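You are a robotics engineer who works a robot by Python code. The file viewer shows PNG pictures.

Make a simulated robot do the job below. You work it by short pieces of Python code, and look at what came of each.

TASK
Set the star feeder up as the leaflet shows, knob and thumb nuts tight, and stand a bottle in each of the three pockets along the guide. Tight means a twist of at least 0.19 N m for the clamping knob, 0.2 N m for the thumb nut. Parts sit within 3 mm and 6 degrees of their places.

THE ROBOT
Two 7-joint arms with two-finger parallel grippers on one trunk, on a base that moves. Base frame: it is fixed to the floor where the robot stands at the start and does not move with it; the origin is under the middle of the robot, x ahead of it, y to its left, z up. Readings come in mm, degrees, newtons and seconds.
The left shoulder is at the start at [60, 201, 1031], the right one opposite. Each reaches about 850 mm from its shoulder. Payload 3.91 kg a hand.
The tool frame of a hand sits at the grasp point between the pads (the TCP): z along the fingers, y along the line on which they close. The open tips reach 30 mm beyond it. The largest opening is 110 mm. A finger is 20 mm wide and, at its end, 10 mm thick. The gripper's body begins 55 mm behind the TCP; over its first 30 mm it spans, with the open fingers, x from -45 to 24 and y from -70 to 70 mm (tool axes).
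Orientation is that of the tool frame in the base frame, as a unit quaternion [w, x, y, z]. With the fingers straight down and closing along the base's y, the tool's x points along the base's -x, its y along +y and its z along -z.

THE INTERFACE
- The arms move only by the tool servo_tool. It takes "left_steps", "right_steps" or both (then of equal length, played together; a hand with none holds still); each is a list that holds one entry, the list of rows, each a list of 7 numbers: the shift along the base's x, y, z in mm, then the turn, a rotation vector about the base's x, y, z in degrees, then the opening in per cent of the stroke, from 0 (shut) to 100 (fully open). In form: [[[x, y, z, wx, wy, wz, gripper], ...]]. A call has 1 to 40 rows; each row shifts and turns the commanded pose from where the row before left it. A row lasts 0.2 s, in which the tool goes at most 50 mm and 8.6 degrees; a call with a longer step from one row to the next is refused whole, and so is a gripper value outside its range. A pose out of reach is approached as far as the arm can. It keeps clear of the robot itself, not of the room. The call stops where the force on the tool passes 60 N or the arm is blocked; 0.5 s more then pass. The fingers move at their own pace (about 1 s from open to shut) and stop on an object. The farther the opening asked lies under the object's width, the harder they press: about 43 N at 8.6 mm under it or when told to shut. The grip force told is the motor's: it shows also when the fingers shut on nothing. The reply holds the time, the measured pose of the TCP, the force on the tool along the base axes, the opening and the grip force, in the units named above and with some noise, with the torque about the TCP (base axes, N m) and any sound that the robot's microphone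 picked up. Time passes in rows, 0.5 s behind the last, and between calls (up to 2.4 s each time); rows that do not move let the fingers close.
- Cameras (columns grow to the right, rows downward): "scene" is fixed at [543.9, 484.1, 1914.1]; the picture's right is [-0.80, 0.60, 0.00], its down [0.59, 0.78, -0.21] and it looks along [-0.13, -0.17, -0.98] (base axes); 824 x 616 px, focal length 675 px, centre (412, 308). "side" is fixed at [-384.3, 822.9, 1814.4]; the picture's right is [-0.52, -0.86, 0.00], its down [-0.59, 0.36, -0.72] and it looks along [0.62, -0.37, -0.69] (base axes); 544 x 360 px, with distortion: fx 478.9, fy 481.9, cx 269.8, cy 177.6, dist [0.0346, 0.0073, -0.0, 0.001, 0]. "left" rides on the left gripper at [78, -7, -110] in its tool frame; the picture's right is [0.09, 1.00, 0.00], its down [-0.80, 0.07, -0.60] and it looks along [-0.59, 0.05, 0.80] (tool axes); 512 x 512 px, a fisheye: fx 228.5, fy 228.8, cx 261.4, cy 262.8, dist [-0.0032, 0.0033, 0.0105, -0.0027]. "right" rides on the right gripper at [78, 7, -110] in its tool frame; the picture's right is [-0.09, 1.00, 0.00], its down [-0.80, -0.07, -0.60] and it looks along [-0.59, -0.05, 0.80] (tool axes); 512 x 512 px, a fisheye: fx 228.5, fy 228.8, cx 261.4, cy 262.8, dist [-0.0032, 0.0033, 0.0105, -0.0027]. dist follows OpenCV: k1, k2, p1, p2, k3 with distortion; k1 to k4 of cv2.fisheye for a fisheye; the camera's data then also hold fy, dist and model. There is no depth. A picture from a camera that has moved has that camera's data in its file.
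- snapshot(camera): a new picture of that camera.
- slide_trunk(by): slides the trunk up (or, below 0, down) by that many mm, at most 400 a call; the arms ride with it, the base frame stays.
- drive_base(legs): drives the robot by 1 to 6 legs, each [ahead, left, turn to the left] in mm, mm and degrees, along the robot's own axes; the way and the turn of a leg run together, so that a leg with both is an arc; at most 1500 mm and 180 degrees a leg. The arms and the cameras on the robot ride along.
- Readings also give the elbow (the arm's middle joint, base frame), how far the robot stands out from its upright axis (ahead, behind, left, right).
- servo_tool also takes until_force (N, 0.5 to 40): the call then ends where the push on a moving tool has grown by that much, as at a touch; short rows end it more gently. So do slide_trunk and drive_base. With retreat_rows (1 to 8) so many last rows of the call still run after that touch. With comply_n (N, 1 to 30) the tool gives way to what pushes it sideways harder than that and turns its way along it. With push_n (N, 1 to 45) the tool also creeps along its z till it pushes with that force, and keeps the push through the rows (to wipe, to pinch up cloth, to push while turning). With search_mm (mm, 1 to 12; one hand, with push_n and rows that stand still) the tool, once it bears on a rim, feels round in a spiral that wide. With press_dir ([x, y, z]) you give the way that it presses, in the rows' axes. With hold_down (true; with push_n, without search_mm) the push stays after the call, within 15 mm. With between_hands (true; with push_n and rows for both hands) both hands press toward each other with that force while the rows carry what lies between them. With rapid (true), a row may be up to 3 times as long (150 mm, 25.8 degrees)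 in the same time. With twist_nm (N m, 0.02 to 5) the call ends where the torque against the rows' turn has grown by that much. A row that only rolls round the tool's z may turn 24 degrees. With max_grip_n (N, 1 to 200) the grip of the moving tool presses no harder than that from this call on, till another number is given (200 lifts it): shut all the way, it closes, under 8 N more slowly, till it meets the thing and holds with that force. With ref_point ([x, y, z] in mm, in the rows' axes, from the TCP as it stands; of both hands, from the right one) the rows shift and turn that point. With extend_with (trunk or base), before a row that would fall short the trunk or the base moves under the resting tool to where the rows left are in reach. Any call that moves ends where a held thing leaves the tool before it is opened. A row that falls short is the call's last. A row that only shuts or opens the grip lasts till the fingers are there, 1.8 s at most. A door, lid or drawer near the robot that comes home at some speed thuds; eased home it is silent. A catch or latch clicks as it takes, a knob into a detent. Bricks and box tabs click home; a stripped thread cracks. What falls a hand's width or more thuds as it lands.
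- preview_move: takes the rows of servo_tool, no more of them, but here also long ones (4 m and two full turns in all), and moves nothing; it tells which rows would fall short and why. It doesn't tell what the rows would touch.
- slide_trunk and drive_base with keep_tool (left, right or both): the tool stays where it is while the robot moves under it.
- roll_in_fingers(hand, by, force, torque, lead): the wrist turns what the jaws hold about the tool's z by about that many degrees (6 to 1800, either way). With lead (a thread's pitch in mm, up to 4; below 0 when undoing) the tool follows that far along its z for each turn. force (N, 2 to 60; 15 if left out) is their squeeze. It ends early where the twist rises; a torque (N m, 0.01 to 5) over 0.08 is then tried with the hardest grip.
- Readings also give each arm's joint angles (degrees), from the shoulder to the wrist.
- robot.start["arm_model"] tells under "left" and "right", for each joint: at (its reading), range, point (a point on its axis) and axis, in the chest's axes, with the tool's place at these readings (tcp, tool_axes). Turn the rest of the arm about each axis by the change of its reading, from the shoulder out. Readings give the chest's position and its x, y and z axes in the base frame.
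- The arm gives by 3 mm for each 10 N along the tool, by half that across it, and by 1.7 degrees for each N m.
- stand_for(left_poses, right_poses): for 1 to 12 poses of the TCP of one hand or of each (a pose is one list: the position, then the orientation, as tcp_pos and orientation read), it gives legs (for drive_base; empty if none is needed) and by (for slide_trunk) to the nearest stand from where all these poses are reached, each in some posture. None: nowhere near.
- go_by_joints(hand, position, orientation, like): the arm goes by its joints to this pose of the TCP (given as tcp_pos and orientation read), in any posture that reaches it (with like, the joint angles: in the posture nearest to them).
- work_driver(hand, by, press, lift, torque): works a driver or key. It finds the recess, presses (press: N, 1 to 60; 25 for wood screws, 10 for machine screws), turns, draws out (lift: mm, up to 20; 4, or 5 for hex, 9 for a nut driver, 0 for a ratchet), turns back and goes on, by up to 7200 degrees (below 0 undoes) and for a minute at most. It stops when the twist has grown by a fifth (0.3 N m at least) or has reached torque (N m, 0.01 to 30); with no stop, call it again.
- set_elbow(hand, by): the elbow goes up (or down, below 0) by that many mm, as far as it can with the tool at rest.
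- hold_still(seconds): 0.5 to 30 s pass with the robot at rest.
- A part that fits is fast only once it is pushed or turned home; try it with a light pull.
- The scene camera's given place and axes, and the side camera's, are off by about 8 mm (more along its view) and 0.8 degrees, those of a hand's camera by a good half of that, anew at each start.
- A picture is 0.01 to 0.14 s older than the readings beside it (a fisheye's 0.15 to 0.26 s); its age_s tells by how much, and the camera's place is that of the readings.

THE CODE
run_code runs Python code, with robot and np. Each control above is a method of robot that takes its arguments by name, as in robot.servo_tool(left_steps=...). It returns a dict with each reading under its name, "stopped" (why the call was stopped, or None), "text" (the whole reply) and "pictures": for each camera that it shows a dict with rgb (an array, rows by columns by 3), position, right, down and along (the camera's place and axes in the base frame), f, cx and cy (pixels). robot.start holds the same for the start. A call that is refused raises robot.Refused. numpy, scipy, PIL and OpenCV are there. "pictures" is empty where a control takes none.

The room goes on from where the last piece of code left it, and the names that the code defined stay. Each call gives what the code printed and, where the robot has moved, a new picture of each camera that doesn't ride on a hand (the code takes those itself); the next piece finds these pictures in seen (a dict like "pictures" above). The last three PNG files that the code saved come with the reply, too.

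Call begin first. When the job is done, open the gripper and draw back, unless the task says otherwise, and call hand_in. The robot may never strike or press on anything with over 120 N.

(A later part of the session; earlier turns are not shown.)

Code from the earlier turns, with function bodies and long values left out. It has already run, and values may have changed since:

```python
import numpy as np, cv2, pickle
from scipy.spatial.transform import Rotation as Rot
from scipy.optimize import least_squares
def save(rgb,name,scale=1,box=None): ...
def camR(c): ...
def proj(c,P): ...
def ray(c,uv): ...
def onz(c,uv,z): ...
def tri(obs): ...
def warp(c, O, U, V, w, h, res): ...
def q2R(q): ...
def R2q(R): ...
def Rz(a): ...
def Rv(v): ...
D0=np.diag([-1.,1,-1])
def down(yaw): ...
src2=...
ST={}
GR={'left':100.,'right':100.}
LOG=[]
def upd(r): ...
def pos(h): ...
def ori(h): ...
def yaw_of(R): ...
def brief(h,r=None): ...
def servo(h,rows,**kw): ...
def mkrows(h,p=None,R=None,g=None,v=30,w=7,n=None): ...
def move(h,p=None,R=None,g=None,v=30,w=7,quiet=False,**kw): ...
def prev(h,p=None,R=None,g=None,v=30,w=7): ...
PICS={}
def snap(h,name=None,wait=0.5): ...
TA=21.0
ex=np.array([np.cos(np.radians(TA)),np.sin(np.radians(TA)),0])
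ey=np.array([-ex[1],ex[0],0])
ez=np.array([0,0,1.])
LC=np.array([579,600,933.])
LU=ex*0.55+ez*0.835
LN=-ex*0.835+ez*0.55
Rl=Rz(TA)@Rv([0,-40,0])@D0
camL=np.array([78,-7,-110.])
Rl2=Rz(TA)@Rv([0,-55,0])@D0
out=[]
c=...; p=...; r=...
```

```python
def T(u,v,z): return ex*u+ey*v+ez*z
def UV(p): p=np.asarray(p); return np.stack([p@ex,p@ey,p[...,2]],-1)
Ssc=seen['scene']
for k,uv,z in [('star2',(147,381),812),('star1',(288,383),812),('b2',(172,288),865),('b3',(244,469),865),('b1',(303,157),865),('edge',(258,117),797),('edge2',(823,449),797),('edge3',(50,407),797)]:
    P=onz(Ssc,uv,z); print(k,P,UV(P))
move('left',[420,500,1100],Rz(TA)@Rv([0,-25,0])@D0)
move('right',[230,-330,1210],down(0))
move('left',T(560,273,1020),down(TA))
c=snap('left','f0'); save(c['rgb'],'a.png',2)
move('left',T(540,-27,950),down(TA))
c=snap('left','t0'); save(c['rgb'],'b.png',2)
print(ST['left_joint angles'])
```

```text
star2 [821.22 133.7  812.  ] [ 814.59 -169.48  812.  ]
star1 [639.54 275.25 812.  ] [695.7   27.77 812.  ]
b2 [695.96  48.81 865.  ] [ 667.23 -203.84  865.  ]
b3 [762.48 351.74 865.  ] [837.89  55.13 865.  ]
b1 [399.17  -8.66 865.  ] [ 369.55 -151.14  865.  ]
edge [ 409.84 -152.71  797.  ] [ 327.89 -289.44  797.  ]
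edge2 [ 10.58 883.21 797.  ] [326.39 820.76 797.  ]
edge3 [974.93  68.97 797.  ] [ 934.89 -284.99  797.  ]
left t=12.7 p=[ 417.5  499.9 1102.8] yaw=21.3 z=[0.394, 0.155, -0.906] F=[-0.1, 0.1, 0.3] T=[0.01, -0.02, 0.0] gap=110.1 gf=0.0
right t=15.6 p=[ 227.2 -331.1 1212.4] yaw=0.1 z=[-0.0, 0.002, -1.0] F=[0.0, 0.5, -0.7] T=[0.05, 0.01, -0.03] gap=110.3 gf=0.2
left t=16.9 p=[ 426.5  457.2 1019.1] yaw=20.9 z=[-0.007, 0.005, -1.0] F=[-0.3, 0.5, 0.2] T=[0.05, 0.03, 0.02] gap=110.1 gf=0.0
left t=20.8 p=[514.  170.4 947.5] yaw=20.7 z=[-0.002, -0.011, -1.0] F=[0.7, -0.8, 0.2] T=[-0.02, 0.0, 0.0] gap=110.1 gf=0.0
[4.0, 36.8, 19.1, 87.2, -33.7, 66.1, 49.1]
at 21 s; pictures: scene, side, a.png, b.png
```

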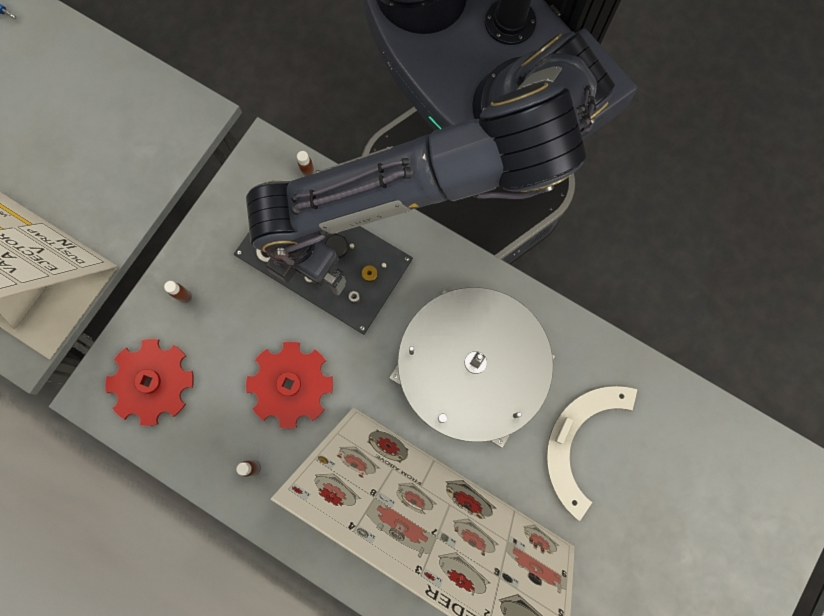

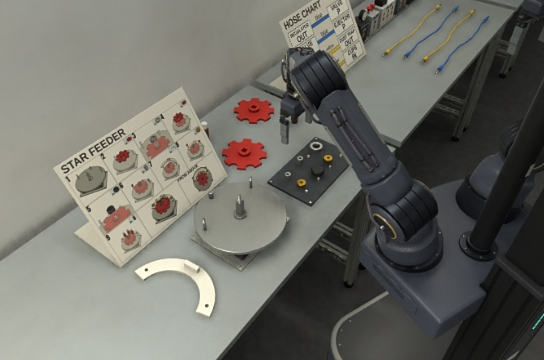

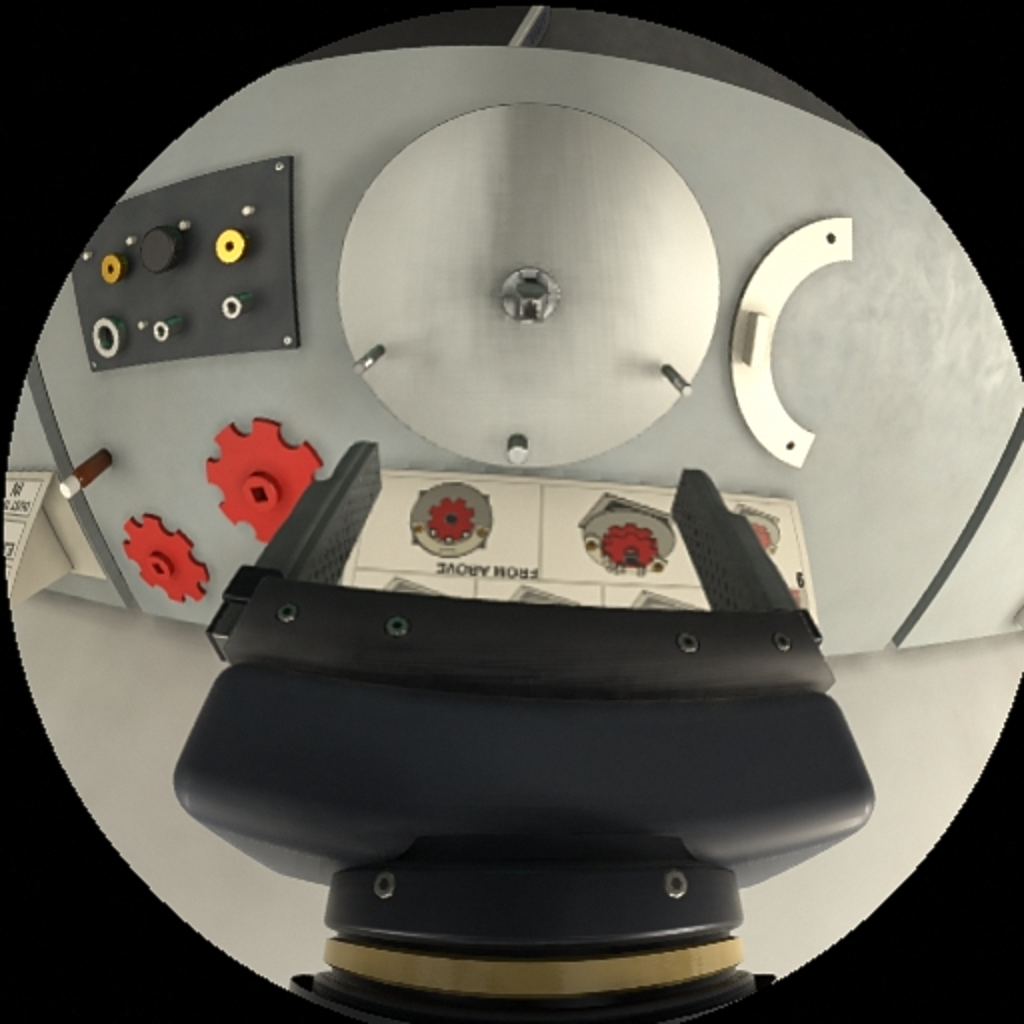

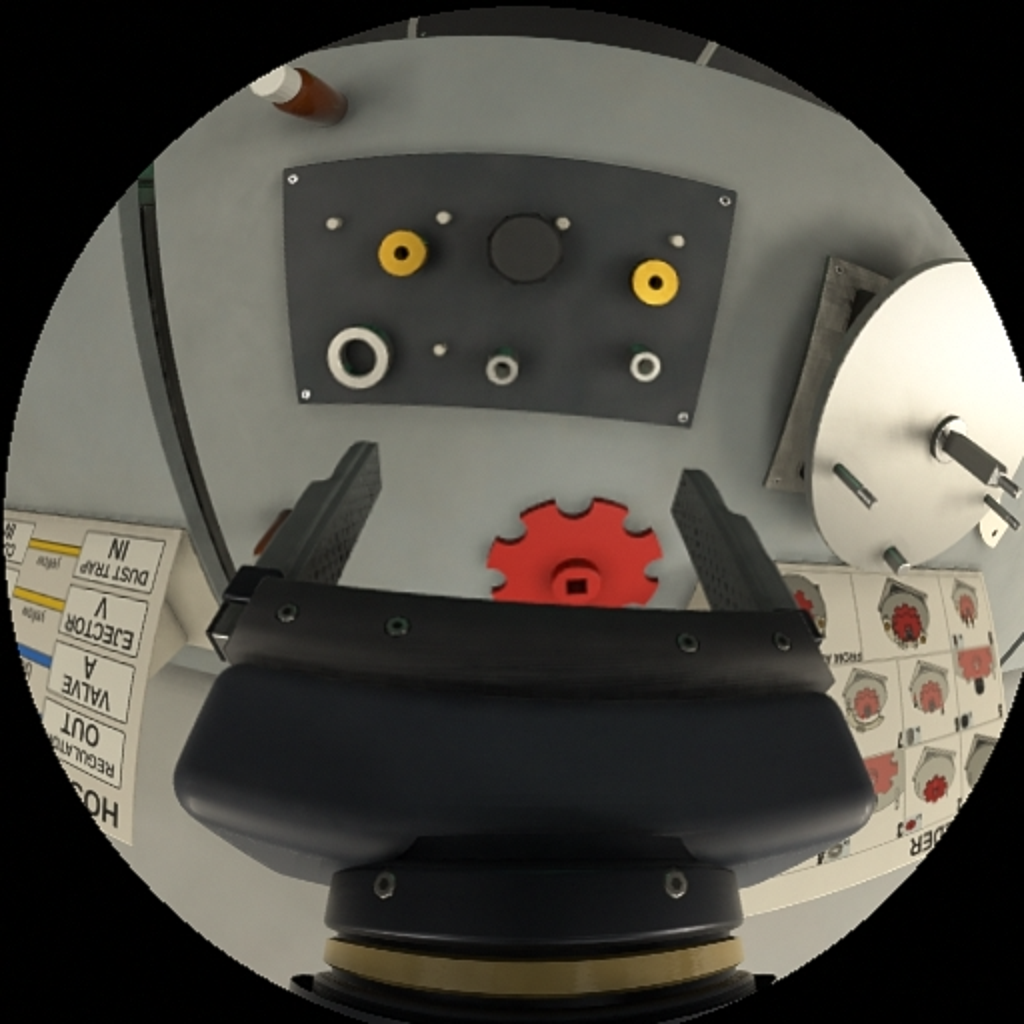

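```python
ctr=T(480,-27,805)
views=[(TA-45,940,0,55),(TA-90,930,0,55),(TA-135,940,0,50),(TA-90,900,0,30),(TA,900,0,30),(TA+45,930,0,55),(TA+90,940,0,55),(TA+90,990,0,20),(TA,1000,0,60)]
for i,(yw,z,tl,off) in enumerate(views):
    R=down(yw); p=ctr-R[:,0]*off; p[2]=z
    r=move('left',p,R,w=8); print(np.round(p,1),ST['left_joint angles'])
    if r['stopped']: break
    snap('left',f't{i+1}',wait=0.8); brief('left')
ims=[PICS[f't{i}']['rgb'][:330] for i in range(1,10)]
save(np.vstack([np.hstack(ims[i*3:i*3+3]) for i in range(3)]),'a.png')
```

```text
left t=23.0 p=[507.  122.2 940.6] yaw=-23.9 z=[0.003, 0.005, -1.0] F=[-0.2, -0.2, 0.8] T=[0.02, -0.01, 0.02] gap=110.1 gf=0.1
[508.  124.4 940. ] [4.5, 41.1, 28.1, 88.1, -40.9, 67.6, 15.1]
left t=23.8 p=[506.8 122.3 940.9] yaw=-23.8 z=[0.004, 0.001, -1.0] F=[-0.1, -0.1, 0.7] T=[-0.03, -0.01, -0.02] gap=110.1 gf=0.1
left t=25.3 p=[478.2  95.4 931.3] yaw=-69.3 z=[0.004, 0.002, -1.0] F=[1.2, -0.6, 1.4] T=[0.02, 0.0, 0.0] gap=110.1 gf=0.0
[477.5  95.5 930. ] [7.3, 42.6, 37.0, 94.5, -47.1, 67.6, -20.1]
left t=26.1 p=[478.5  95.5 931.1] yaw=-69.2 z=[0.002, 0.003, -1.0] F=[0.7, -0.3, 0.0] T=[-0.02, 0.0, 0.02] gap=110.1 gf=0.1
left t=27.9 p=[438.2 101.6 939.4] yaw=-114.1 z=[-0.004, -0.0, -1.0] F=[0.3, 0.7, 0.4] T=[0.02, 0.0, -0.01] gap=110.1 gf=0.0
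[437.5 101.1 940. ] [14.6, 40.0, 47.3, 102.5, -49.8, 69.6, -59.1]
left t=28.7 p=[438.2 101.5 939.5] yaw=-113.9 z=[-0.004, -0.001, -1.0] F=[0.0, -0.4, 0.2] T=[-0.02, 0.0, 0.02] gap=110.1 gf=0.0
left t=30.4 p=[469.2 118.2 900.3] yaw=-68.9 z=[0.001, -0.003, -1.0] F=[-0.6, -0.2, 0.3] T=[0.02, 0.0, 0.0] gap=110.1 gf=0.0
[468.5 118.8 900. ] [11.0, 42.6, 35.4, 99.0, -49.2, 62.4, -20.2]
left t=31.2 p=[469.1 118.2 900.3] yaw=-69.1 z=[0.002, -0.001, -1.0] F=[-0.3, -0.2, 0.1] T=[0.01, 0.03, 0.01] gap=110.1 gf=0.1
left t=33.9 p=[486.5 159.1 899.2] yaw=21.6 z=[-0.005, 0.003, -1.0] F=[-0.3, -0.3, -0.3] T=[-0.03, 0.01, -0.02] gap=110.1 gf=0.0
[485.8 157.6 900. ] [3.8, 38.2, 17.5, 96.3, -37.3, 57.1, 55.7]
left t=34.7 p=[486.3 159.  899. ] yaw=21.4 z=[-0.003, 0.004, -1.0] F=[0.8, 0.1, -0.4] T=[-0.01, -0.02, 0.01] gap=110.1 gf=0.2
left t=36.3 p=[479.  197.2 931.2] yaw=65.9 z=[0.001, -0.002, -1.0] F=[0.8, 0.4, 0.3] T=[0.01, 0.01, 0.0] gap=110.1 gf=0.1
[480.2 197.1 930. ] [1.8, 31.3, 9.8, 97.0, -29.6, 58.3, 89.6]
left t=37.1 p=[479.2 197.1 931. ] yaw=65.5 z=[-0.001, -0.003, -1.0] F=[-0.3, -0.4, -0.5] T=[0.0, -0.01, -0.01] gap=110.1 gf=0.0
left t=38.7 p=[438.7 198.5 940.7] yaw=111.6 z=[-0.001, 0.006, -1.0] F=[-0.1, 0.0, -0.3] T=[0.01, -0.02, -0.03] gap=110.1 gf=0.0
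[438.1 198.2 940. ] [-6.9, 24.6, -0.6, 105.3, -24.4, 55.0, 133.0]
left t=39.5 p=[439.  198.4 940.5] yaw=111.3 z=[-0.003, 0.002, -1.0] F=[0.1, 0.3, -0.1] T=[0.0, 0.01, 0.01] gap=110.1 gf=0.1
left t=40.6 p=[451.  162.3 989.6] yaw=110.9 z=[-0.004, 0.005, -1.0] F=[-0.5, 0.3, -0.8] T=[0.03, 0.02, -0.02] gap=110.1 gf=0.0
[450.6 165.5 990. ] [-12.3, 24.0, 1.4, 98.5, -22.5, 64.4, 135.5]
left t=41.4 p=[451.  162.5 989.4] yaw=110.8 z=[-0.005, 0.003, -1.0] F=[0.5, 0.6, 0.2] T=[0.02, -0.04, 0.0] gap=110.1 gf=0.1
left t=44.2 p=[513.2 169.7 999.1] yaw=21.3 z=[-0.005, -0.007, -1.0] F=[0.0, -0.6, -0.6] T=[0.01, -0.01, -0.01] gap=110.1 gf=0.1
[ 513.8  168.3 1000. ] [2.0, 33.0, 19.5, 83.4, -30.7, 73.4, 47.4]
left t=45.0 p=[513.1 169.8 999.1] yaw=21.4 z=[-0.005, -0.007, -1.0] F=[0.0, 0.0, -0.3] T=[-0.02, -0.01, 0.01] gap=110.1 gf=0.1
at 45 s; pictures: scene, side, a.png
```

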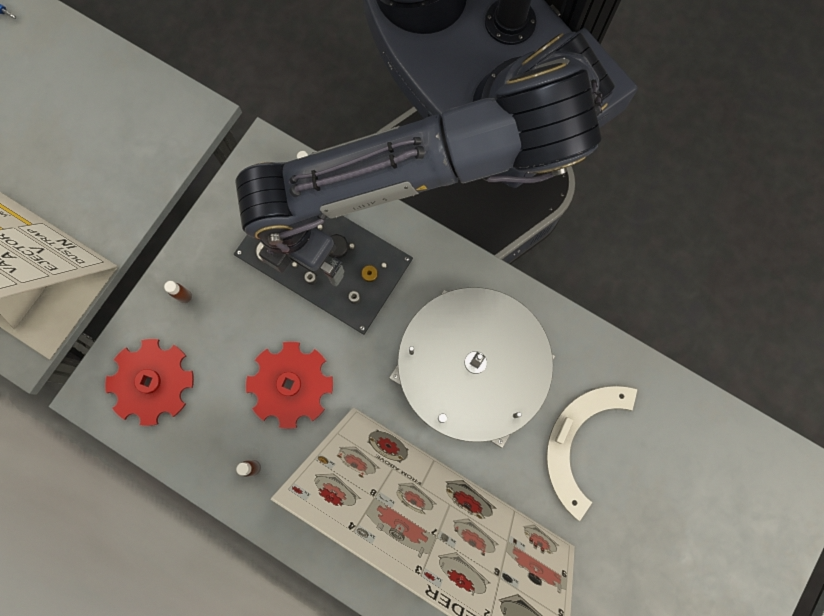

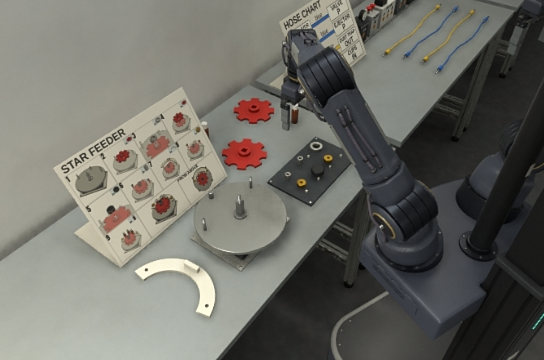

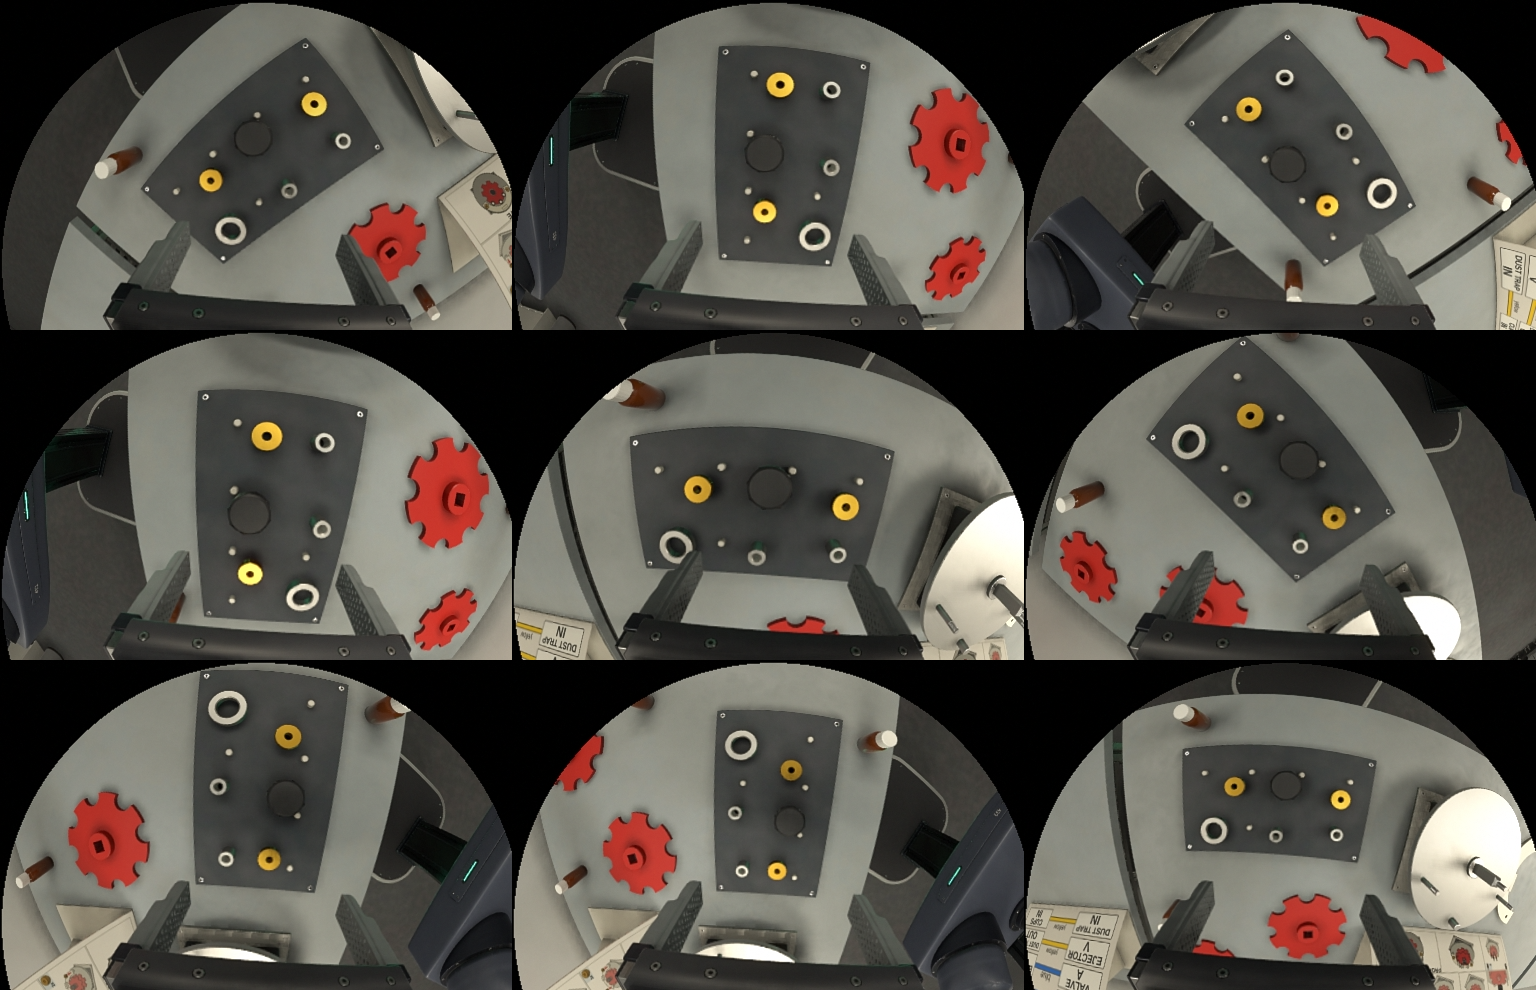

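```python
from scipy import ndimage as ndi
c=PICS['t0']
f0={'nut1':((401,253),815),'nut2':((655,283),815),'sl1':((502,370),822),'sl2':((645,367),822),'ring':((358,358),812),
'p1':((333,224),810),'p2':((443,217),810),'p3':((563,223),810),'p4':((678,241),810),'p5':((439,350),810),
's1':((293,179),802),'s2':((725,200),802),'s3':((683,417),802),'s4':((306,395),802)}
F={k:onz(c,(np.array(v[0])-.5)/2,v[1]) for k,v in f0.items()}
rows=[]
for i in range(10):
    c=PICS[f't{i}']
    rows.append(np.hstack([warp(c,F[k],ey,ex,110,110,0.5 if k[0] in 'nr' else 0.3) for k in F]))
save(np.vstack(rows),'a.png')
for i in range(3):
    c=PICS[f't{i}']; print(c['R'].T@(c['position']-c['tcp']), Rot.from_matrix(c['R'].T@camR(c)).as_rotvec(degrees=True))
```

```text
[  78.14   -8.03 -110.49] [-29.66 -26.85  81.74]
[  78.83   -4.42 -108.49] [-29.52 -26.87  81.91]
[  78.04   -8.2  -108.75] [-29.47 -26.97  81.79]
at 45 s; pictures: a.png
```

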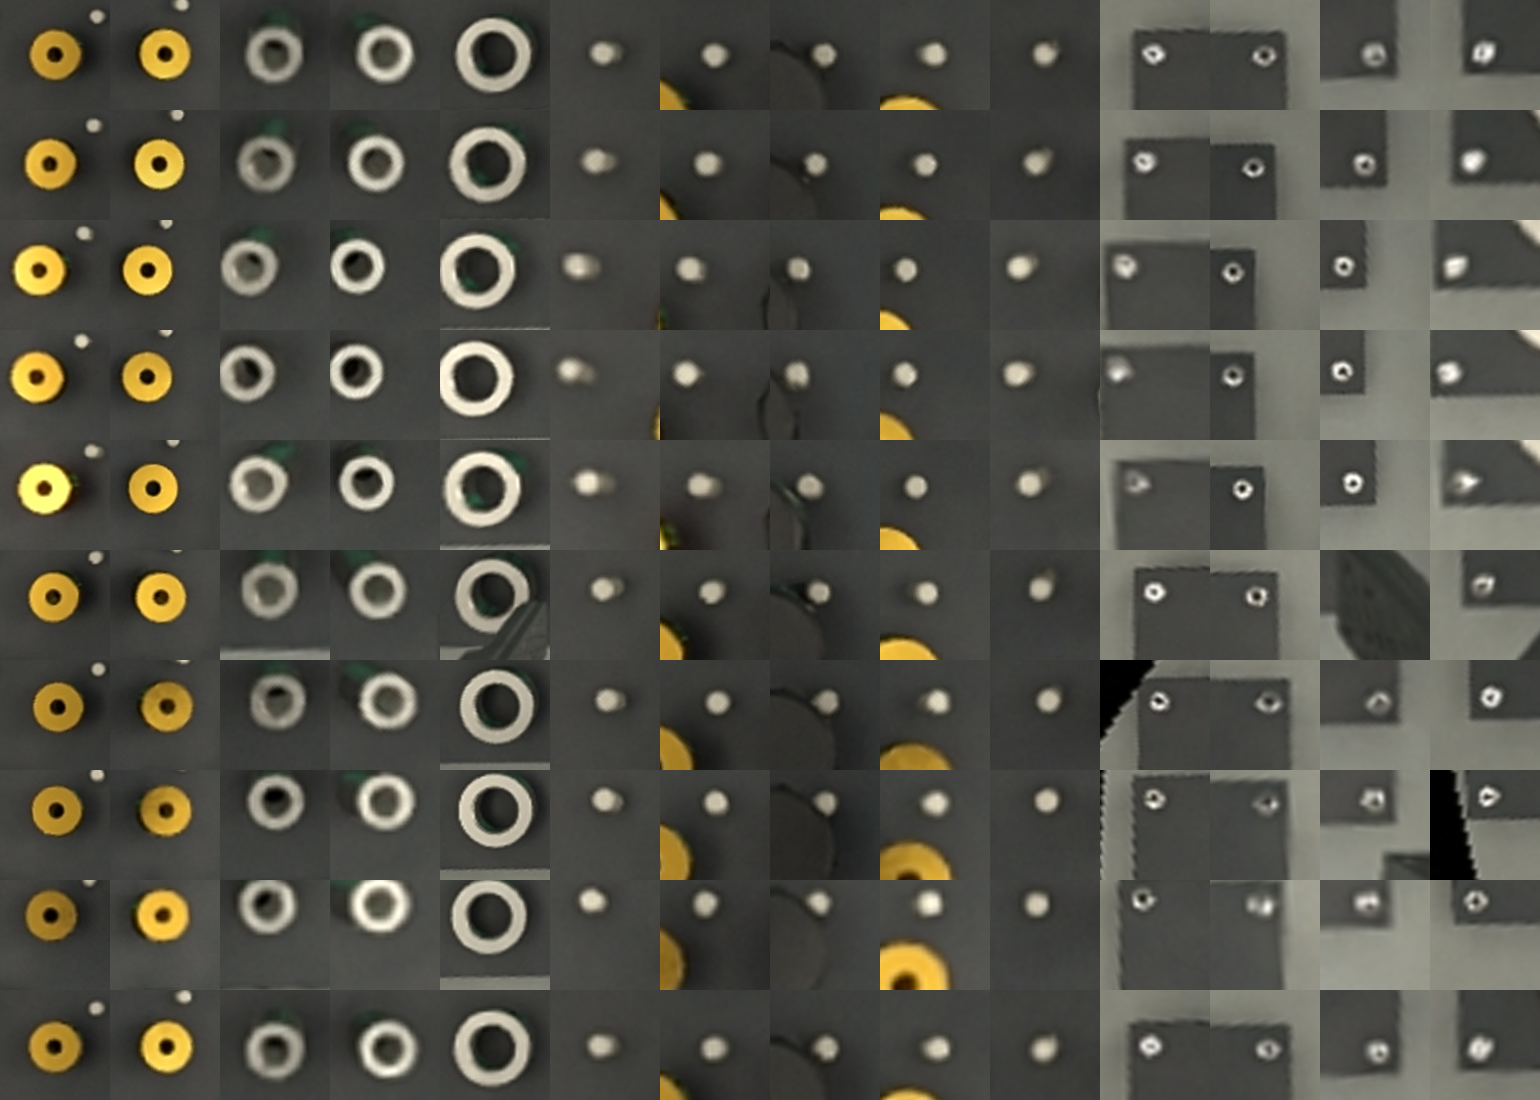

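```python
for k,c in PICS.items():
    print(k,c['R'].T@(c['position']-c['tcp']), c['position']-c['tcp']-c['R']@camL, Rot.from_matrix(c['R'].T@camR(c)).as_rotvec(degrees=True))
for i in range(5):
    c=snap('left'); print(c['position'],c['tcp'],c['along'],ST['left_orientation'],ST['chest position'],ST['robot x, y, heading'])
print(LOG[-1])
```

```text
leaf0 [  79.07   -6.44 -110.8 ] [-1.45  0.05 -0.07] [-29.61 -26.87  81.78]
leaf1 [  80.16   -6.65 -111.59] [-2.5  -0.58 -0.86] [-29.46 -26.95  81.89]
leaf2 [  78.21   -5.75 -109.99] [-0.56  1.13 -0.17] [-29.4  -27.1   81.76]
leaf3 [  78.49   -7.32 -109.95] [-0.11 -0.38 -0.43] [-29.36 -26.87  81.9 ]
leaf4 [  78.11   -5.61 -110.63] [-1.04  1.09  0.27] [-29.49 -26.83  81.74]
f0 [  80.15   -7.94 -109.37] [-1.68 -1.65 -0.62] [-29.47 -27.19  81.9 ]
t0 [  78.14   -8.03 -110.49] [ 0.24 -1.    0.5 ] [-29.66 -26.85  81.74]
t1 [  78.83   -4.42 -108.49] [ 0.28  2.7  -1.51] [-29.52 -26.87  81.91]
t2 [  78.04   -8.2  -108.75] [-1.14 -0.38 -1.25] [-29.47 -26.97  81.79]
t3 [  78.01   -6.26 -110.55] [ 0.68 -0.29  0.55] [-29.35 -26.9   81.83]
t4 [  78.95   -8.12 -111.04] [-1.39  0.49  1.04] [-29.38 -26.9   81.77]
t5 [  79.03   -7.02 -110.83] [-0.95 -0.4   0.84] [-29.38 -26.96  81.98]
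t6 [  78.7    -7.44 -109.78] [ 0.1  -0.82 -0.22] [-29.66 -26.94  81.77]
t7 [  77.68   -6.29 -109.17] [-0.78  0.05 -0.83] [-29.41 -27.06  81.86]
t8 [  76.43   -4.87 -108.6 ] [-2.56  0.72 -1.39] [-29.31 -26.94  81.75]
t9 [  78.12   -5.73 -110.13] [-0.58  1.14  0.12] [-29.43 -27.03  81.92]
[ 443.   136.7 1109.8] [513.1 169.8 999.1] [ 0.53  0.26 -0.81] [-0.003, -0.186, 0.983, -0.004] [2.0, -0.2, 1030.5] [1.1, 4.2, -0.2]
[ 443.   136.7 1109.7] [513.1 169.8 999. ] [ 0.53  0.26 -0.81] [-0.003, -0.186, 0.983, -0.004] [2.0, -0.2, 1030.5] [1.1, 4.2, -0.2]
[ 443.   136.7 1109.8] [513.1 169.8 999.1] [ 0.53  0.26 -0.81] [-0.003, -0.186, 0.983, -0.004] [2.0, -0.2, 1030.5] [1.1, 4.2, -0.2]
[ 443.   136.7 1109.8] [513.1 169.8 999. ] [ 0.53  0.26 -0.81] [-0.003, -0.186, 0.983, -0.004] [2.0, -0.2, 1030.5] [1.1, 4.2, -0.2]
[ 443.   136.7 1109.8] [513.1 169.8 999. ] [ 0.53  0.26 -0.81] [-0.003, -0.186, 0.983, -0.004] [2.0, -0.2, 1030.5] [1.1, 4.2, -0.2]
time: 44.2
left_tcp_pos: [513.2, 169.7, 999.1]
left_orientation: [-0.003, -0.185, 0.983, -0.003]
left_contact_force: [0.0, -0.6, -0.6]
left_ft_torque: [0.01, -0.01, -0.01]
left_finger_gap: 110.1
left_grip_force: 0.1
left_joint angles: [2.0, 33.0, 19.5, 83.4, -30.7, 73.4, 47.4]
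left_elbow: [243.5, 306.0, 1295.2]
right_tcp_pos: [228.6, -332.6, 1212.0]
right_orientation: [0.0, 0.0, 1.0, 0.0]
right_contact_force: [0.3, 0.3, 0.0]
right_ft_torque: [0.02, -0.01, -0.03]
right_finger_gap: 110.3
right_grip_force: 0.2
right_joint angles: [-43.1, -25.6, -20.1, 94.8, -29.7, 115.5, 13.9]
right_elbow: [-47.2, -398.3, 1282.0]
left joints allow a turn about the tool's z of: [240.0, -190.0]
trunk travel left (down, up): [-475.0, 115.0]
robot x, y, heading: [1.1, 4.2, -0.2]
stands out: [564.0, 287.0, 379.0, 474.0]
chest position: [2.0, -0.3, 1030.5]
chest axes: [[1.0, 0.0, -0.0012], [0.0, 1.0, 0.0005], [0.0012, -0.0005, 1.0]]
at 48 s; pictures: scene, side
```

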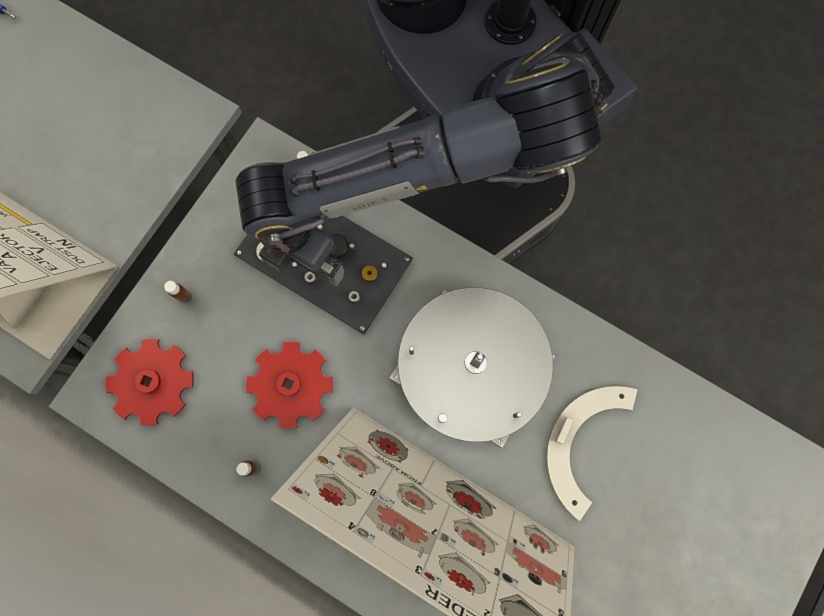

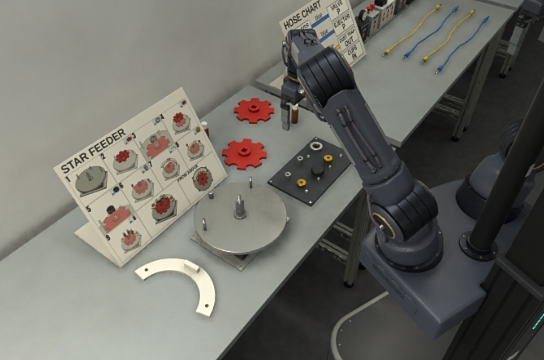

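```python
src3=r'''
def gray(im): return im.astype(float).mean(-1)
def fitcirc(c,P,r0,sign=-1,dr=2.5,chan=None,n=72,it=3,ang=None,ret=False):
    # circle of radius ~r0 in the level plane through P; sign=-1: bright inside
    P=np.array(P,float); img=np.asarray(c['rgb']).astype(np.float32); img=img.mean(-1) if chan is None else img@np.array(chan,np.float32)
    for k in range(it):
        a=np.linspace(0,2*np.pi,n,endpoint=False) if ang is None else np.radians(ang)
        rr=r0+np.linspace(-dr,dr,41)
        d=np.stack([np.cos(a),np.sin(a),0*a],-1)
        uv=proj(c,P+d[:,None,:]*rr[None,:,None]).astype(np.float32)
        v=ndi.map_coordinates(img,[uv[...,1],uv[...,0]],order=3,mode='nearest')
        g=sign*ndi.gaussian_filter1d(v,2.5,axis=1,order=1,mode='nearest')
        j=np.clip(g.argmax(1),1,39); ii=np.arange(len(a))
        den=g[ii,j-1]-2*g[ii,j]+g[ii,j+1]; off=np.clip(0.5*(g[ii,j-1]-g[ii,j+1])/np.where(den<-1e-9,den,-1e9),-1,1)
        re=rr[0]+(j+off)*(rr[1]-rr[0]); w=np.clip(g[ii,j]/np.percentile(g[ii,j],70),0,1)
        Q=P[:2]+d[:,:2]*re[:,None]
        s=least_squares(lambda x:w*(np.linalg.norm(Q-x[:2],axis=1)-x[2]),[P[0],P[1],r0],loss='cauchy',f_scale=0.2)
        P[:2]=s.x[:2]; r0=s.x[2]; dr=max(dr*0.7,1.2)
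    res=np.median(np.abs(np.linalg.norm(Q-P[:2],axis=1)-r0))
    return P,r0,res
def findring(c,P,r0,r1,rng=9,chan=None):
    res=0.3; n=int(2*(rng+r1+2)/res)|1
    im=warp(c,P,[1,0,0],[0,1,0],n,n,res).astype(np.float32); im=im.mean(-1) if chan is None else im@np.array(chan,np.float32)
    m=int(2*(r1+2)/res)|1; yy,xx=(np.mgrid[:m,:m]-m//2)*res; rr=np.hypot(xx,yy)
    t=((rr>=r0)&(rr<=r1)).astype(np.float32); t-=t.mean()
    s=cv2.matchTemplate(im,t,cv2.TM_CCORR); j,i=np.unravel_index(s.argmax(),s.shape)
    return np.array(P,float)+np.array([(i-(s.shape[1]-1)/2)*res,(j-(s.shape[0]-1)/2)*res,0])
'''
open('h3.py','w').write(src3); exec(src3)
spec={'nut1':(3,12),'nut2':(3,12),'sl1':(4.5,8),'sl2':(4.5,8),'ring':(12,18),'s1':(1,3),'s2':(1,3),'s3':(1,3),'s4':(1,3)}
for k in ['p1','p2','p3','p4','p5']: spec[k]=(0,3)
obs=[]
for i in range(10):
    c=PICS[f't{i}']; line=''
    for k,(a,b) in spec.items():
        if (i,k) in [(5,'s3'),(5,'ring')]: continue
        ch=[1,.5,-1.2] if k[0]=='n' else None
        P=F[k].copy()
        if b==3 and k[0]=='s': P+= (Pn-F['nut1']); P=findring(c,P,a,b,2.5,ch)
        else: P=findring(c,P,a,b,10,ch)
        P,r0,res=fitcirc(c,P,b,chan=ch,dr=1.5)
        if k=='nut1': Pn=P
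        obs.append((i,k,proj(c,P),r0,res)); line+=f' {k}:{r0:.1f}/{res:.2f}'
    print(line)
keys=list(spec); NV=10
def mkcam(c,R,p):
    d=dict(c); d['position']=p; d['right'],d['down'],d['along']=R.T; return d
Rc0=Rot.from_matrix(np.array([PICS[k]['R'].T@camR(PICS[k]) for k in PICS])).mean().as_matrix()
def unpack(x):
    return x[:3],x[3:6],x[6:6+6*NV].reshape(NV,6),x[6+6*NV:].reshape(-1,3)
def resid(x,mode,sp=0.8):
    dt,dw,dv,PP=unpack(x); out=[]; cams=[]
    for i in range(NV):
        c=PICS[f't{i}']
        pa=c['tcp']+c['R']@camL; pb=c['position']; Ra=c['R']@Rc0; Rb=camR(c)
        p0=pa*(1-mode)+pb*mode; R0=Rot.from_matrix(np.array([Ra,Rb])).mean([1-mode+1e-9,mode+1e-9]).as_matrix()
        cams.append(mkcam(c,Rv(dv[i,3:])@R0@Rv(dw),p0+c['R']@dt+dv[i,:3]))
    for i,k,uv,r0,res in obs:
        out+=list((proj(cams[i],PP[keys.index(k)])-uv)/(0.08 if k[0] in'nr' or k[:2]=='sl' else 0.3))
    out+=list((dv[:,:3]/sp).ravel())+list((dv[:,3:]/0.1).ravel())+list(dt/4)+list(dw/0.5)
    return np.array(out)
x0=np.concatenate([np.zeros(6+6*NV),np.array([F[k] for k in keys]).ravel()])
for mode in (0,0.5,1):
    s=least_squares(resid,x0,args=(mode,),loss='soft_l1',max_nfev=40); dt,dw,dv,PP=unpack(s.x); x0=s.x
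    print(mode,s.cost,dt,dw,'std',dv.std(0)); 
print(dv); print({k:UV(p) for k,p in zip(keys,PP)})
```

```text
nut1:12.3/0.08 nut2:12.4/0.09 sl1:8.1/0.14 sl2:8.2/0.14 ring:18.4/0.12 s1:2.6/0.14 s2:3.1/0.15 s3:3.4/0.04 s4:2.9/0.13 p1:3.1/0.09 p2:3.3/0.12 p3:3.1/0.10 p4:3.1/0.09 p5:3.0/0.10
 nut1:12.3/0.14 nut2:12.3/0.06 sl1:8.2/0.11 sl2:8.1/0.05 ring:18.5/0.19 s1:2.8/0.09 s2:2.9/0.10 s3:3.0/0.08 s4:2.8/0.09 p1:3.3/0.12 p2:3.3/0.12 p3:2.9/0.07 p4:3.0/0.04 p5:3.0/0.12
 nut1:12.4/0.11 nut2:12.2/0.04 sl1:8.1/0.13 sl2:8.0/0.06 ring:18.5/0.19 s1:3.1/0.14 s2:2.8/0.04 s3:2.7/0.07 s4:2.7/0.18 p1:3.2/0.11 p2:3.3/0.08 p3:3.0/0.11 p4:3.0/0.12 p5:3.2/0.11
 nut1:12.6/0.15 nut2:12.2/0.05 sl1:8.1/0.12 sl2:7.9/0.06 ring:18.6/0.14 s1:3.4/0.15 s2:2.9/0.07 s3:2.7/0.08 s4:3.0/0.11 p1:2.7/0.10 p2:3.3/0.07 p3:3.1/0.10 p4:3.2/0.08 p5:3.4/0.14
 nut1:12.6/0.14 nut2:12.2/0.04 sl1:8.1/0.09 sl2:8.0/0.08 ring:18.6/0.24 s1:3.2/0.25 s2:2.7/0.05 s3:2.7/0.07 s4:1.6/0.21 p1:3.2/0.12 p2:3.2/0.10 p3:3.3/0.11 p4:3.1/0.04 p5:3.2/0.08
 nut1:12.2/0.09 nut2:12.3/0.09 sl1:8.2/0.16 sl2:8.1/0.09 s1:2.6/0.11 s2:2.9/0.09 s4:2.9/0.17 p1:3.1/0.05 p2:3.2/0.10 p3:3.0/0.09 p4:3.0/0.10 p5:3.1/0.08
 nut1:12.2/0.05 nut2:12.4/0.10 sl1:8.1/0.13 sl2:8.1/0.10 ring:18.2/0.09 s1:2.5/0.11 s2:3.3/0.18 s3:3.3/0.12 s4:2.8/0.06 p1:3.1/0.06 p2:3.2/0.06 p3:3.2/0.10 p4:3.0/0.11 p5:3.1/0.08
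 nut1:12.3/0.08 nut2:12.4/0.13 sl1:8.1/0.08 sl2:8.1/0.16 ring:18.2/0.10 s1:2.8/0.12 s2:3.1/0.25 s3:3.2/0.17 s4:2.6/0.09 p1:3.2/0.08 p2:3.1/0.07 p3:2.9/0.12 p4:3.1/0.13 p5:3.2/0.06
 nut1:12.4/0.10 nut2:12.6/0.10 sl1:8.2/0.11 sl2:8.1/0.09 ring:18.5/0.11 s1:3.1/0.08 s2:3.6/0.16 s3:3.3/0.19 s4:3.0/0.07 p1:3.2/0.12 p2:3.3/0.12 p3:2.9/0.13 p4:3.4/0.09 p5:3.2/0.06
 nut1:12.4/0.06 nut2:12.5/0.08 sl1:8.2/0.16 sl2:8.2/0.07 ring:18.7/0.16 s1:2.7/0.12 s2:3.0/0.12 s3:2.8/0.09 s4:3.0/0.15 p1:3.1/0.12 p2:3.2/0.15 p3:3.2/0.07 p4:3.0/0.12 p5:3.1/0.15
0 44.04044473951831 [ 3.27 -1.31 -1.21] [ 0.49 -0.36 -0.29] std [0.67 0.66 0.59 0.03 0.03 0.07]
0.5 39.41887144448309 [ 3.16 -1.36  0.41] [ 0.5  -0.36 -0.29] std [0.52 0.5  0.29 0.03 0.04 0.05]
1 42.84591657040044 [ 2.94 -1.31  0.41] [ 0.51 -0.39 -0.27] std [0.6  0.68 0.37 0.04 0.05 0.06]
[[-0.32 -0.32  0.05 -0.01  0.   -0.1 ]
 [ 0.84 -1.17  0.04 -0.02  0.    0.09]
 [-0.12  0.88  0.51  0.03 -0.04  0.02]
 [-0.83 -0.03 -0.31  0.01  0.08 -0.05]
 [ 0.84  0.27 -0.83 -0.03 -0.07  0.01]
 [ 0.58  0.86 -0.03  0.02 -0.01  0.01]
 [-0.31  0.04 -0.07 -0.06  0.01 -0.07]
 [-0.39 -0.84  0.19 -0.01  0.02  0.07]
 [ 0.65  0.76  0.51  0.08 -0.04  0.02]
 [-0.64 -0.54 -0.17 -0.    0.09 -0.01]]
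{'nut1': array([ 469.01, -102.11,  802.97]), 'nut2': array([473.55,  36.38, 802.98]), 'sl1': array([533.37, -42.71, 808.7 ]), 'sl2': array([521.99,  37.58, 809.04]), 'ring': array([ 532.14, -131.04,  798.97]), 's1': array([ 418.11, -175.62,  788.48]), 's2': array([415.49,  74.07, 788.69]), 's3': array([557.17,  75.73, 788.06]), 's4': array([ 559.73, -174.43,  787.92]), 'p1': array([ 449.27, -146.51,  794.88]), 'p2': array([448.59, -81.74, 794.79]), 'p3': array([447.76, -16.78, 794.95]), 'p4': array([447.14,  47.91, 794.93]), 'p5': array([527.14, -81.02, 794.58])}
at 48 s; pictures: none, as the robot has not moved
```

```python
src4=r'''
DT=np.array([3.15,-1.35,0.4]); DW=np.array([0.5,-0.365,-0.29])
CAMP=camL+DT; CAMR=Rc0@Rv(DW)
CMD={}
def sync(h): CMD[h]=[pos(h),ori(h)]
def camat(c,p,R):
    d=mkcam(c,R@CAMR,p+R@CAMP); d['hp']=np.array(p,float); d['hR']=R; return d
def cal(c):
    if 'raw' in c: c=c['raw']
    R=Rot.from_matrix(np.array([c['R'],camR(c)@Rc0.T])).mean().as_matrix()
    p=0.5*(c['tcp']+c['position']-R@camL)
    d=camat(c,p,R); d['raw']=c; return d
def servo(h,rows,**kw):
    rows=[[float(x) for x in r] for r in rows]
    r=robot.servo_tool(**{h+'_steps':[rows]},**kw); upd(r); GR[h]=rows[-1][6]; LOG.append(r['text'])
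    if r['stopped'] or any(k in kw for k in('push_n','comply_n','search_mm','ref_point')): sync(h)
    else:
        for w in rows: CMD[h]=[CMD[h][0]+np.array(w[:3]),Rv(w[3:6])@CMD[h][1]]
        if np.linalg.norm(CMD[h][0]-pos(h))>6: print('!! off',CMD[h][0]-pos(h)); print(r['text']); sync(h)
    return r
def mkrows(h,p=None,R=None,g=None,v=30,w=7,n=None):
    dp=np.zeros(3) if p is None else np.asarray(p,float)-CMD[h][0]
    rv=np.zeros(3) if R is None else Rot.from_matrix(R@CMD[h][1].T).as_rotvec(degrees=True)
    if n is None: n=int(max(1,np.ceil(np.linalg.norm(dp)/v),np.ceil(np.linalg.norm(rv)/w)))
    g=GR[h] if g is None else g
    return [list(dp/n)+list(rv/n)+[g] for i in range(n)]
def brief(h,r=None):
    R=ori(h)
    s=f"{h[0]} t={ST['time']} uvz={UV(pos(h))} cmd={UV(CMD[h][0])} yawT={yaw_of(R)-TA:.1f} tilt={np.round(np.degrees(UV(R[:,2])[:2]),2).tolist()} F={UV(np.array(ST[h+'_contact_force']))} T={UV(np.array(ST[h+'_ft_torque']))} gap={ST[h+'_finger_gap']} gf={ST[h+'_grip_force']}"
    if ST.get('stopped'): s+=' STOPPED: '+str(ST['stopped'])
    if r is not None:
        for l in r['text'].split('\n'):
            if not l.startswith(('time','left_','right_','left joints','right joints','trunk travel','robot x','stands out','chest')): s+=' | '+l
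    print(s)
def snap(h='left',name=None,wait=0.6):
    if wait: upd(robot.hold_still(seconds=wait))
    c=dict(robot.snapshot(camera=h)['pictures'][h])
    if h in('left','right'):
        c['tcp']=pos(h); c['R']=ori(h); c['cmd']=[CMD[h][0].copy(),CMD[h][1].copy()]
    if h=='left': c=cal(c)
    if name: PICS[name]=c
    return c
def dn(yt): return down(TA+yt)
'''
open('h4.py','w').write(src4); exec(src4)
for k in PICS: PICS[k]=cal(PICS[k])
FT={k:p for k,p in zip(keys,PP)}
sync('left'); sync('right'); CMD['left']=[PICS['t9']['hp'],PICS['t9']['hR']]
ctr=T(521,273,850)
views=[(0,985,30),(-45,985,50),(-90,985,50),(-135,990,30),(-90,1000,-40),(0,1000,-50),(45,985,50),(90,985,50),(90,1000,-40)]
for i,(yw,z,off) in enumerate(views):
    R=dn(yw); p=ctr-R[:,0]*off; p[2]=z
    r=move('left',p,R,w=8,quiet=True)
    if r['stopped']: break
    c=snap('left',f'f{i+1}',wait=0.8); print(UV(c['hp']-p),Rot.from_matrix(c['hR']@R.T).as_rotvec(degrees=True),ST['left_joint angles'])
ims=[PICS[f'f{i}']['rgb'][:330] for i in range(1,10)]
save(np.vstack([np.hstack(ims[i*3:i*3+3]) for i in range(3)]),'a.png')
```

```text
[-0.12  1.09 -0.19] [-0.07 -0.21 -0.03] [36.9, 17.3, 12.4, 89.2, -23.7, 66.5, 3.8]
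[-1.31  2.1   0.12] [-0.5  -0.09 -0.11] [37.3, 18.9, 19.1, 89.6, -26.6, 67.7, -34.4]
[-0.76 -0.01  0.41] [-0.24  0.13 -0.15] [41.1, 14.3, 25.0, 97.7, -27.5, 65.8, -75.5]
[-0.63  1.48  1.85] [-0.13  0.29 -0.03] [49.2, 10.1, 28.0, 100.4, -25.6, 65.5, -126.0]
[-1.35  1.26  1.79] [-0.45 -0.03 -0.5 ] [52.5, 12.3, 23.5, 91.5, -23.5, 68.6, -92.4]
[-0.94  1.13  0.42] [ 0.09 -0.39 -0.09] [43.0, 3.4, 15.7, 104.8, -20.8, 63.5, 1.4]
[-0.06 -0.68  1.  ] [ 0.02  0.07 -0.29] [41.6, 18.4, 13.4, 85.5, -23.4, 68.0, 43.7]
[-1.17  0.23 -0.32] [ 0.44  0.04 -0.08] [39.0, 12.8, 5.3, 92.4, -20.1, 64.5, 84.0]
[-0.48  1.28 -0.05] [ 0.46  0.06 -0.07] [28.4, 11.9, 8.8, 96.5, -23.0, 66.4, 99.3]
at 72 s; pictures: scene, side, a.png
```

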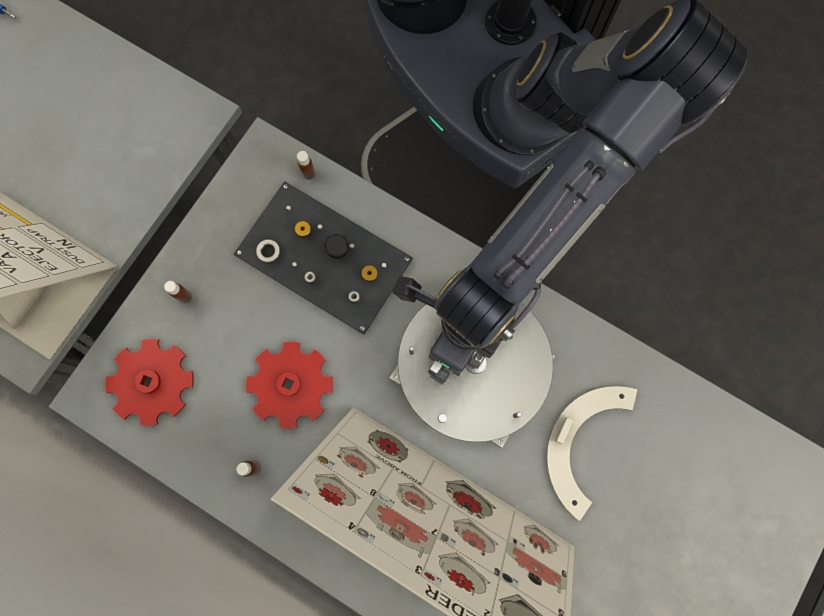

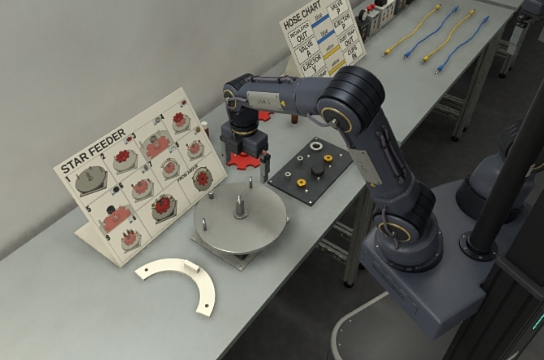

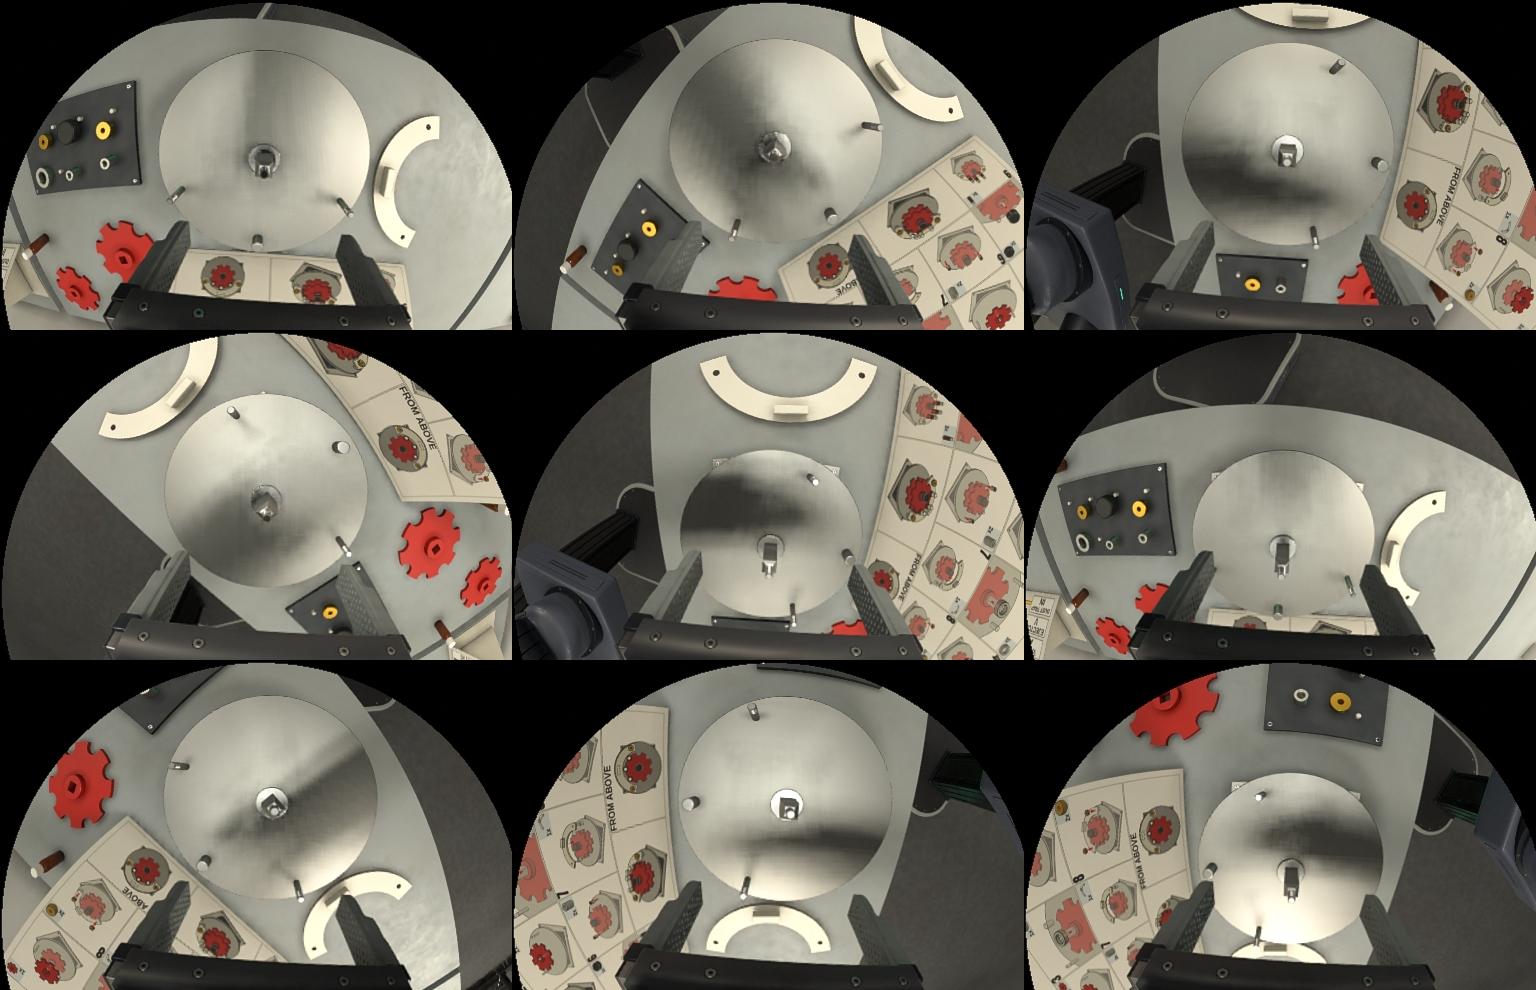

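```python
def ob(i,x,y): return (PICS[f'f{i}'],(x-512*((i-1)%3),y-330*((i-1)//3)))
fe={'post':[ob(1,257,243),ob(3,1383,164),ob(4,342,447),ob(8,688,804),ob(7,203,865),ob(2,832,217)],
'studR':[ob(1,171,200),ob(4,349,553),ob(8,752,706),ob(9,1259,797),ob(3,1316,243)],
'studL':[ob(1,351,213),ob(4,231,409),ob(5,815,483),ob(7,301,899),ob(8,744,894)],
'spin':[ob(1,263,175),ob(8,790,814),ob(3,1288,163),ob(5,768,576),ob(9,1290,900),ob(6,1281,577)],
'collar':[ob(1,264,159),ob(8,787,804),ob(3,1288,151),ob(5,770,547),ob(9,1291,873),ob(6,1283,547)]}
FE={}
for k,o in fe.items():
    P,e=tri(o); FE[k]=P; print(k,UV(P),e)
rows=[]
for k,zz,res in [('spin',None,0.2),('collar',None,0.25),('studR',None,0.2),('studL',None,0.2),('post',None,0.2)]:
    rows.append(np.hstack([warp(PICS[f'f{i}'],FE[k],ey,ex,200,200,res) for i in range(1,10)]))
save(np.vstack(rows),'a.png')
save(np.hstack([warp(PICS[f'f{i}'],FE['collar']-[0,0,2],ey,ex,700,700,0.4) for i in (1,8)]),'b.png')
```

```text
post [618.76 271.33 851.33] [1.6, 1.5, 1.3, 0.4, 0.6, 0.2]
studR [555.38 174.19 876.28] [1.0, 2.0, 1.2, 0.4, 1.3]
studL [552.57 365.39 879.48] [1.4, 1.2, 1.3, 1.0, 2.0]
spin [515.07 269.54 910.32] [0.6, 1.0, 1.5, 0.6, 0.7, 1.1]
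collar [514.27 270.   840.15] [0.3, 0.9, 1.8, 0.6, 0.6, 1.3]
at 72 s; pictures: a.png, b.png
```

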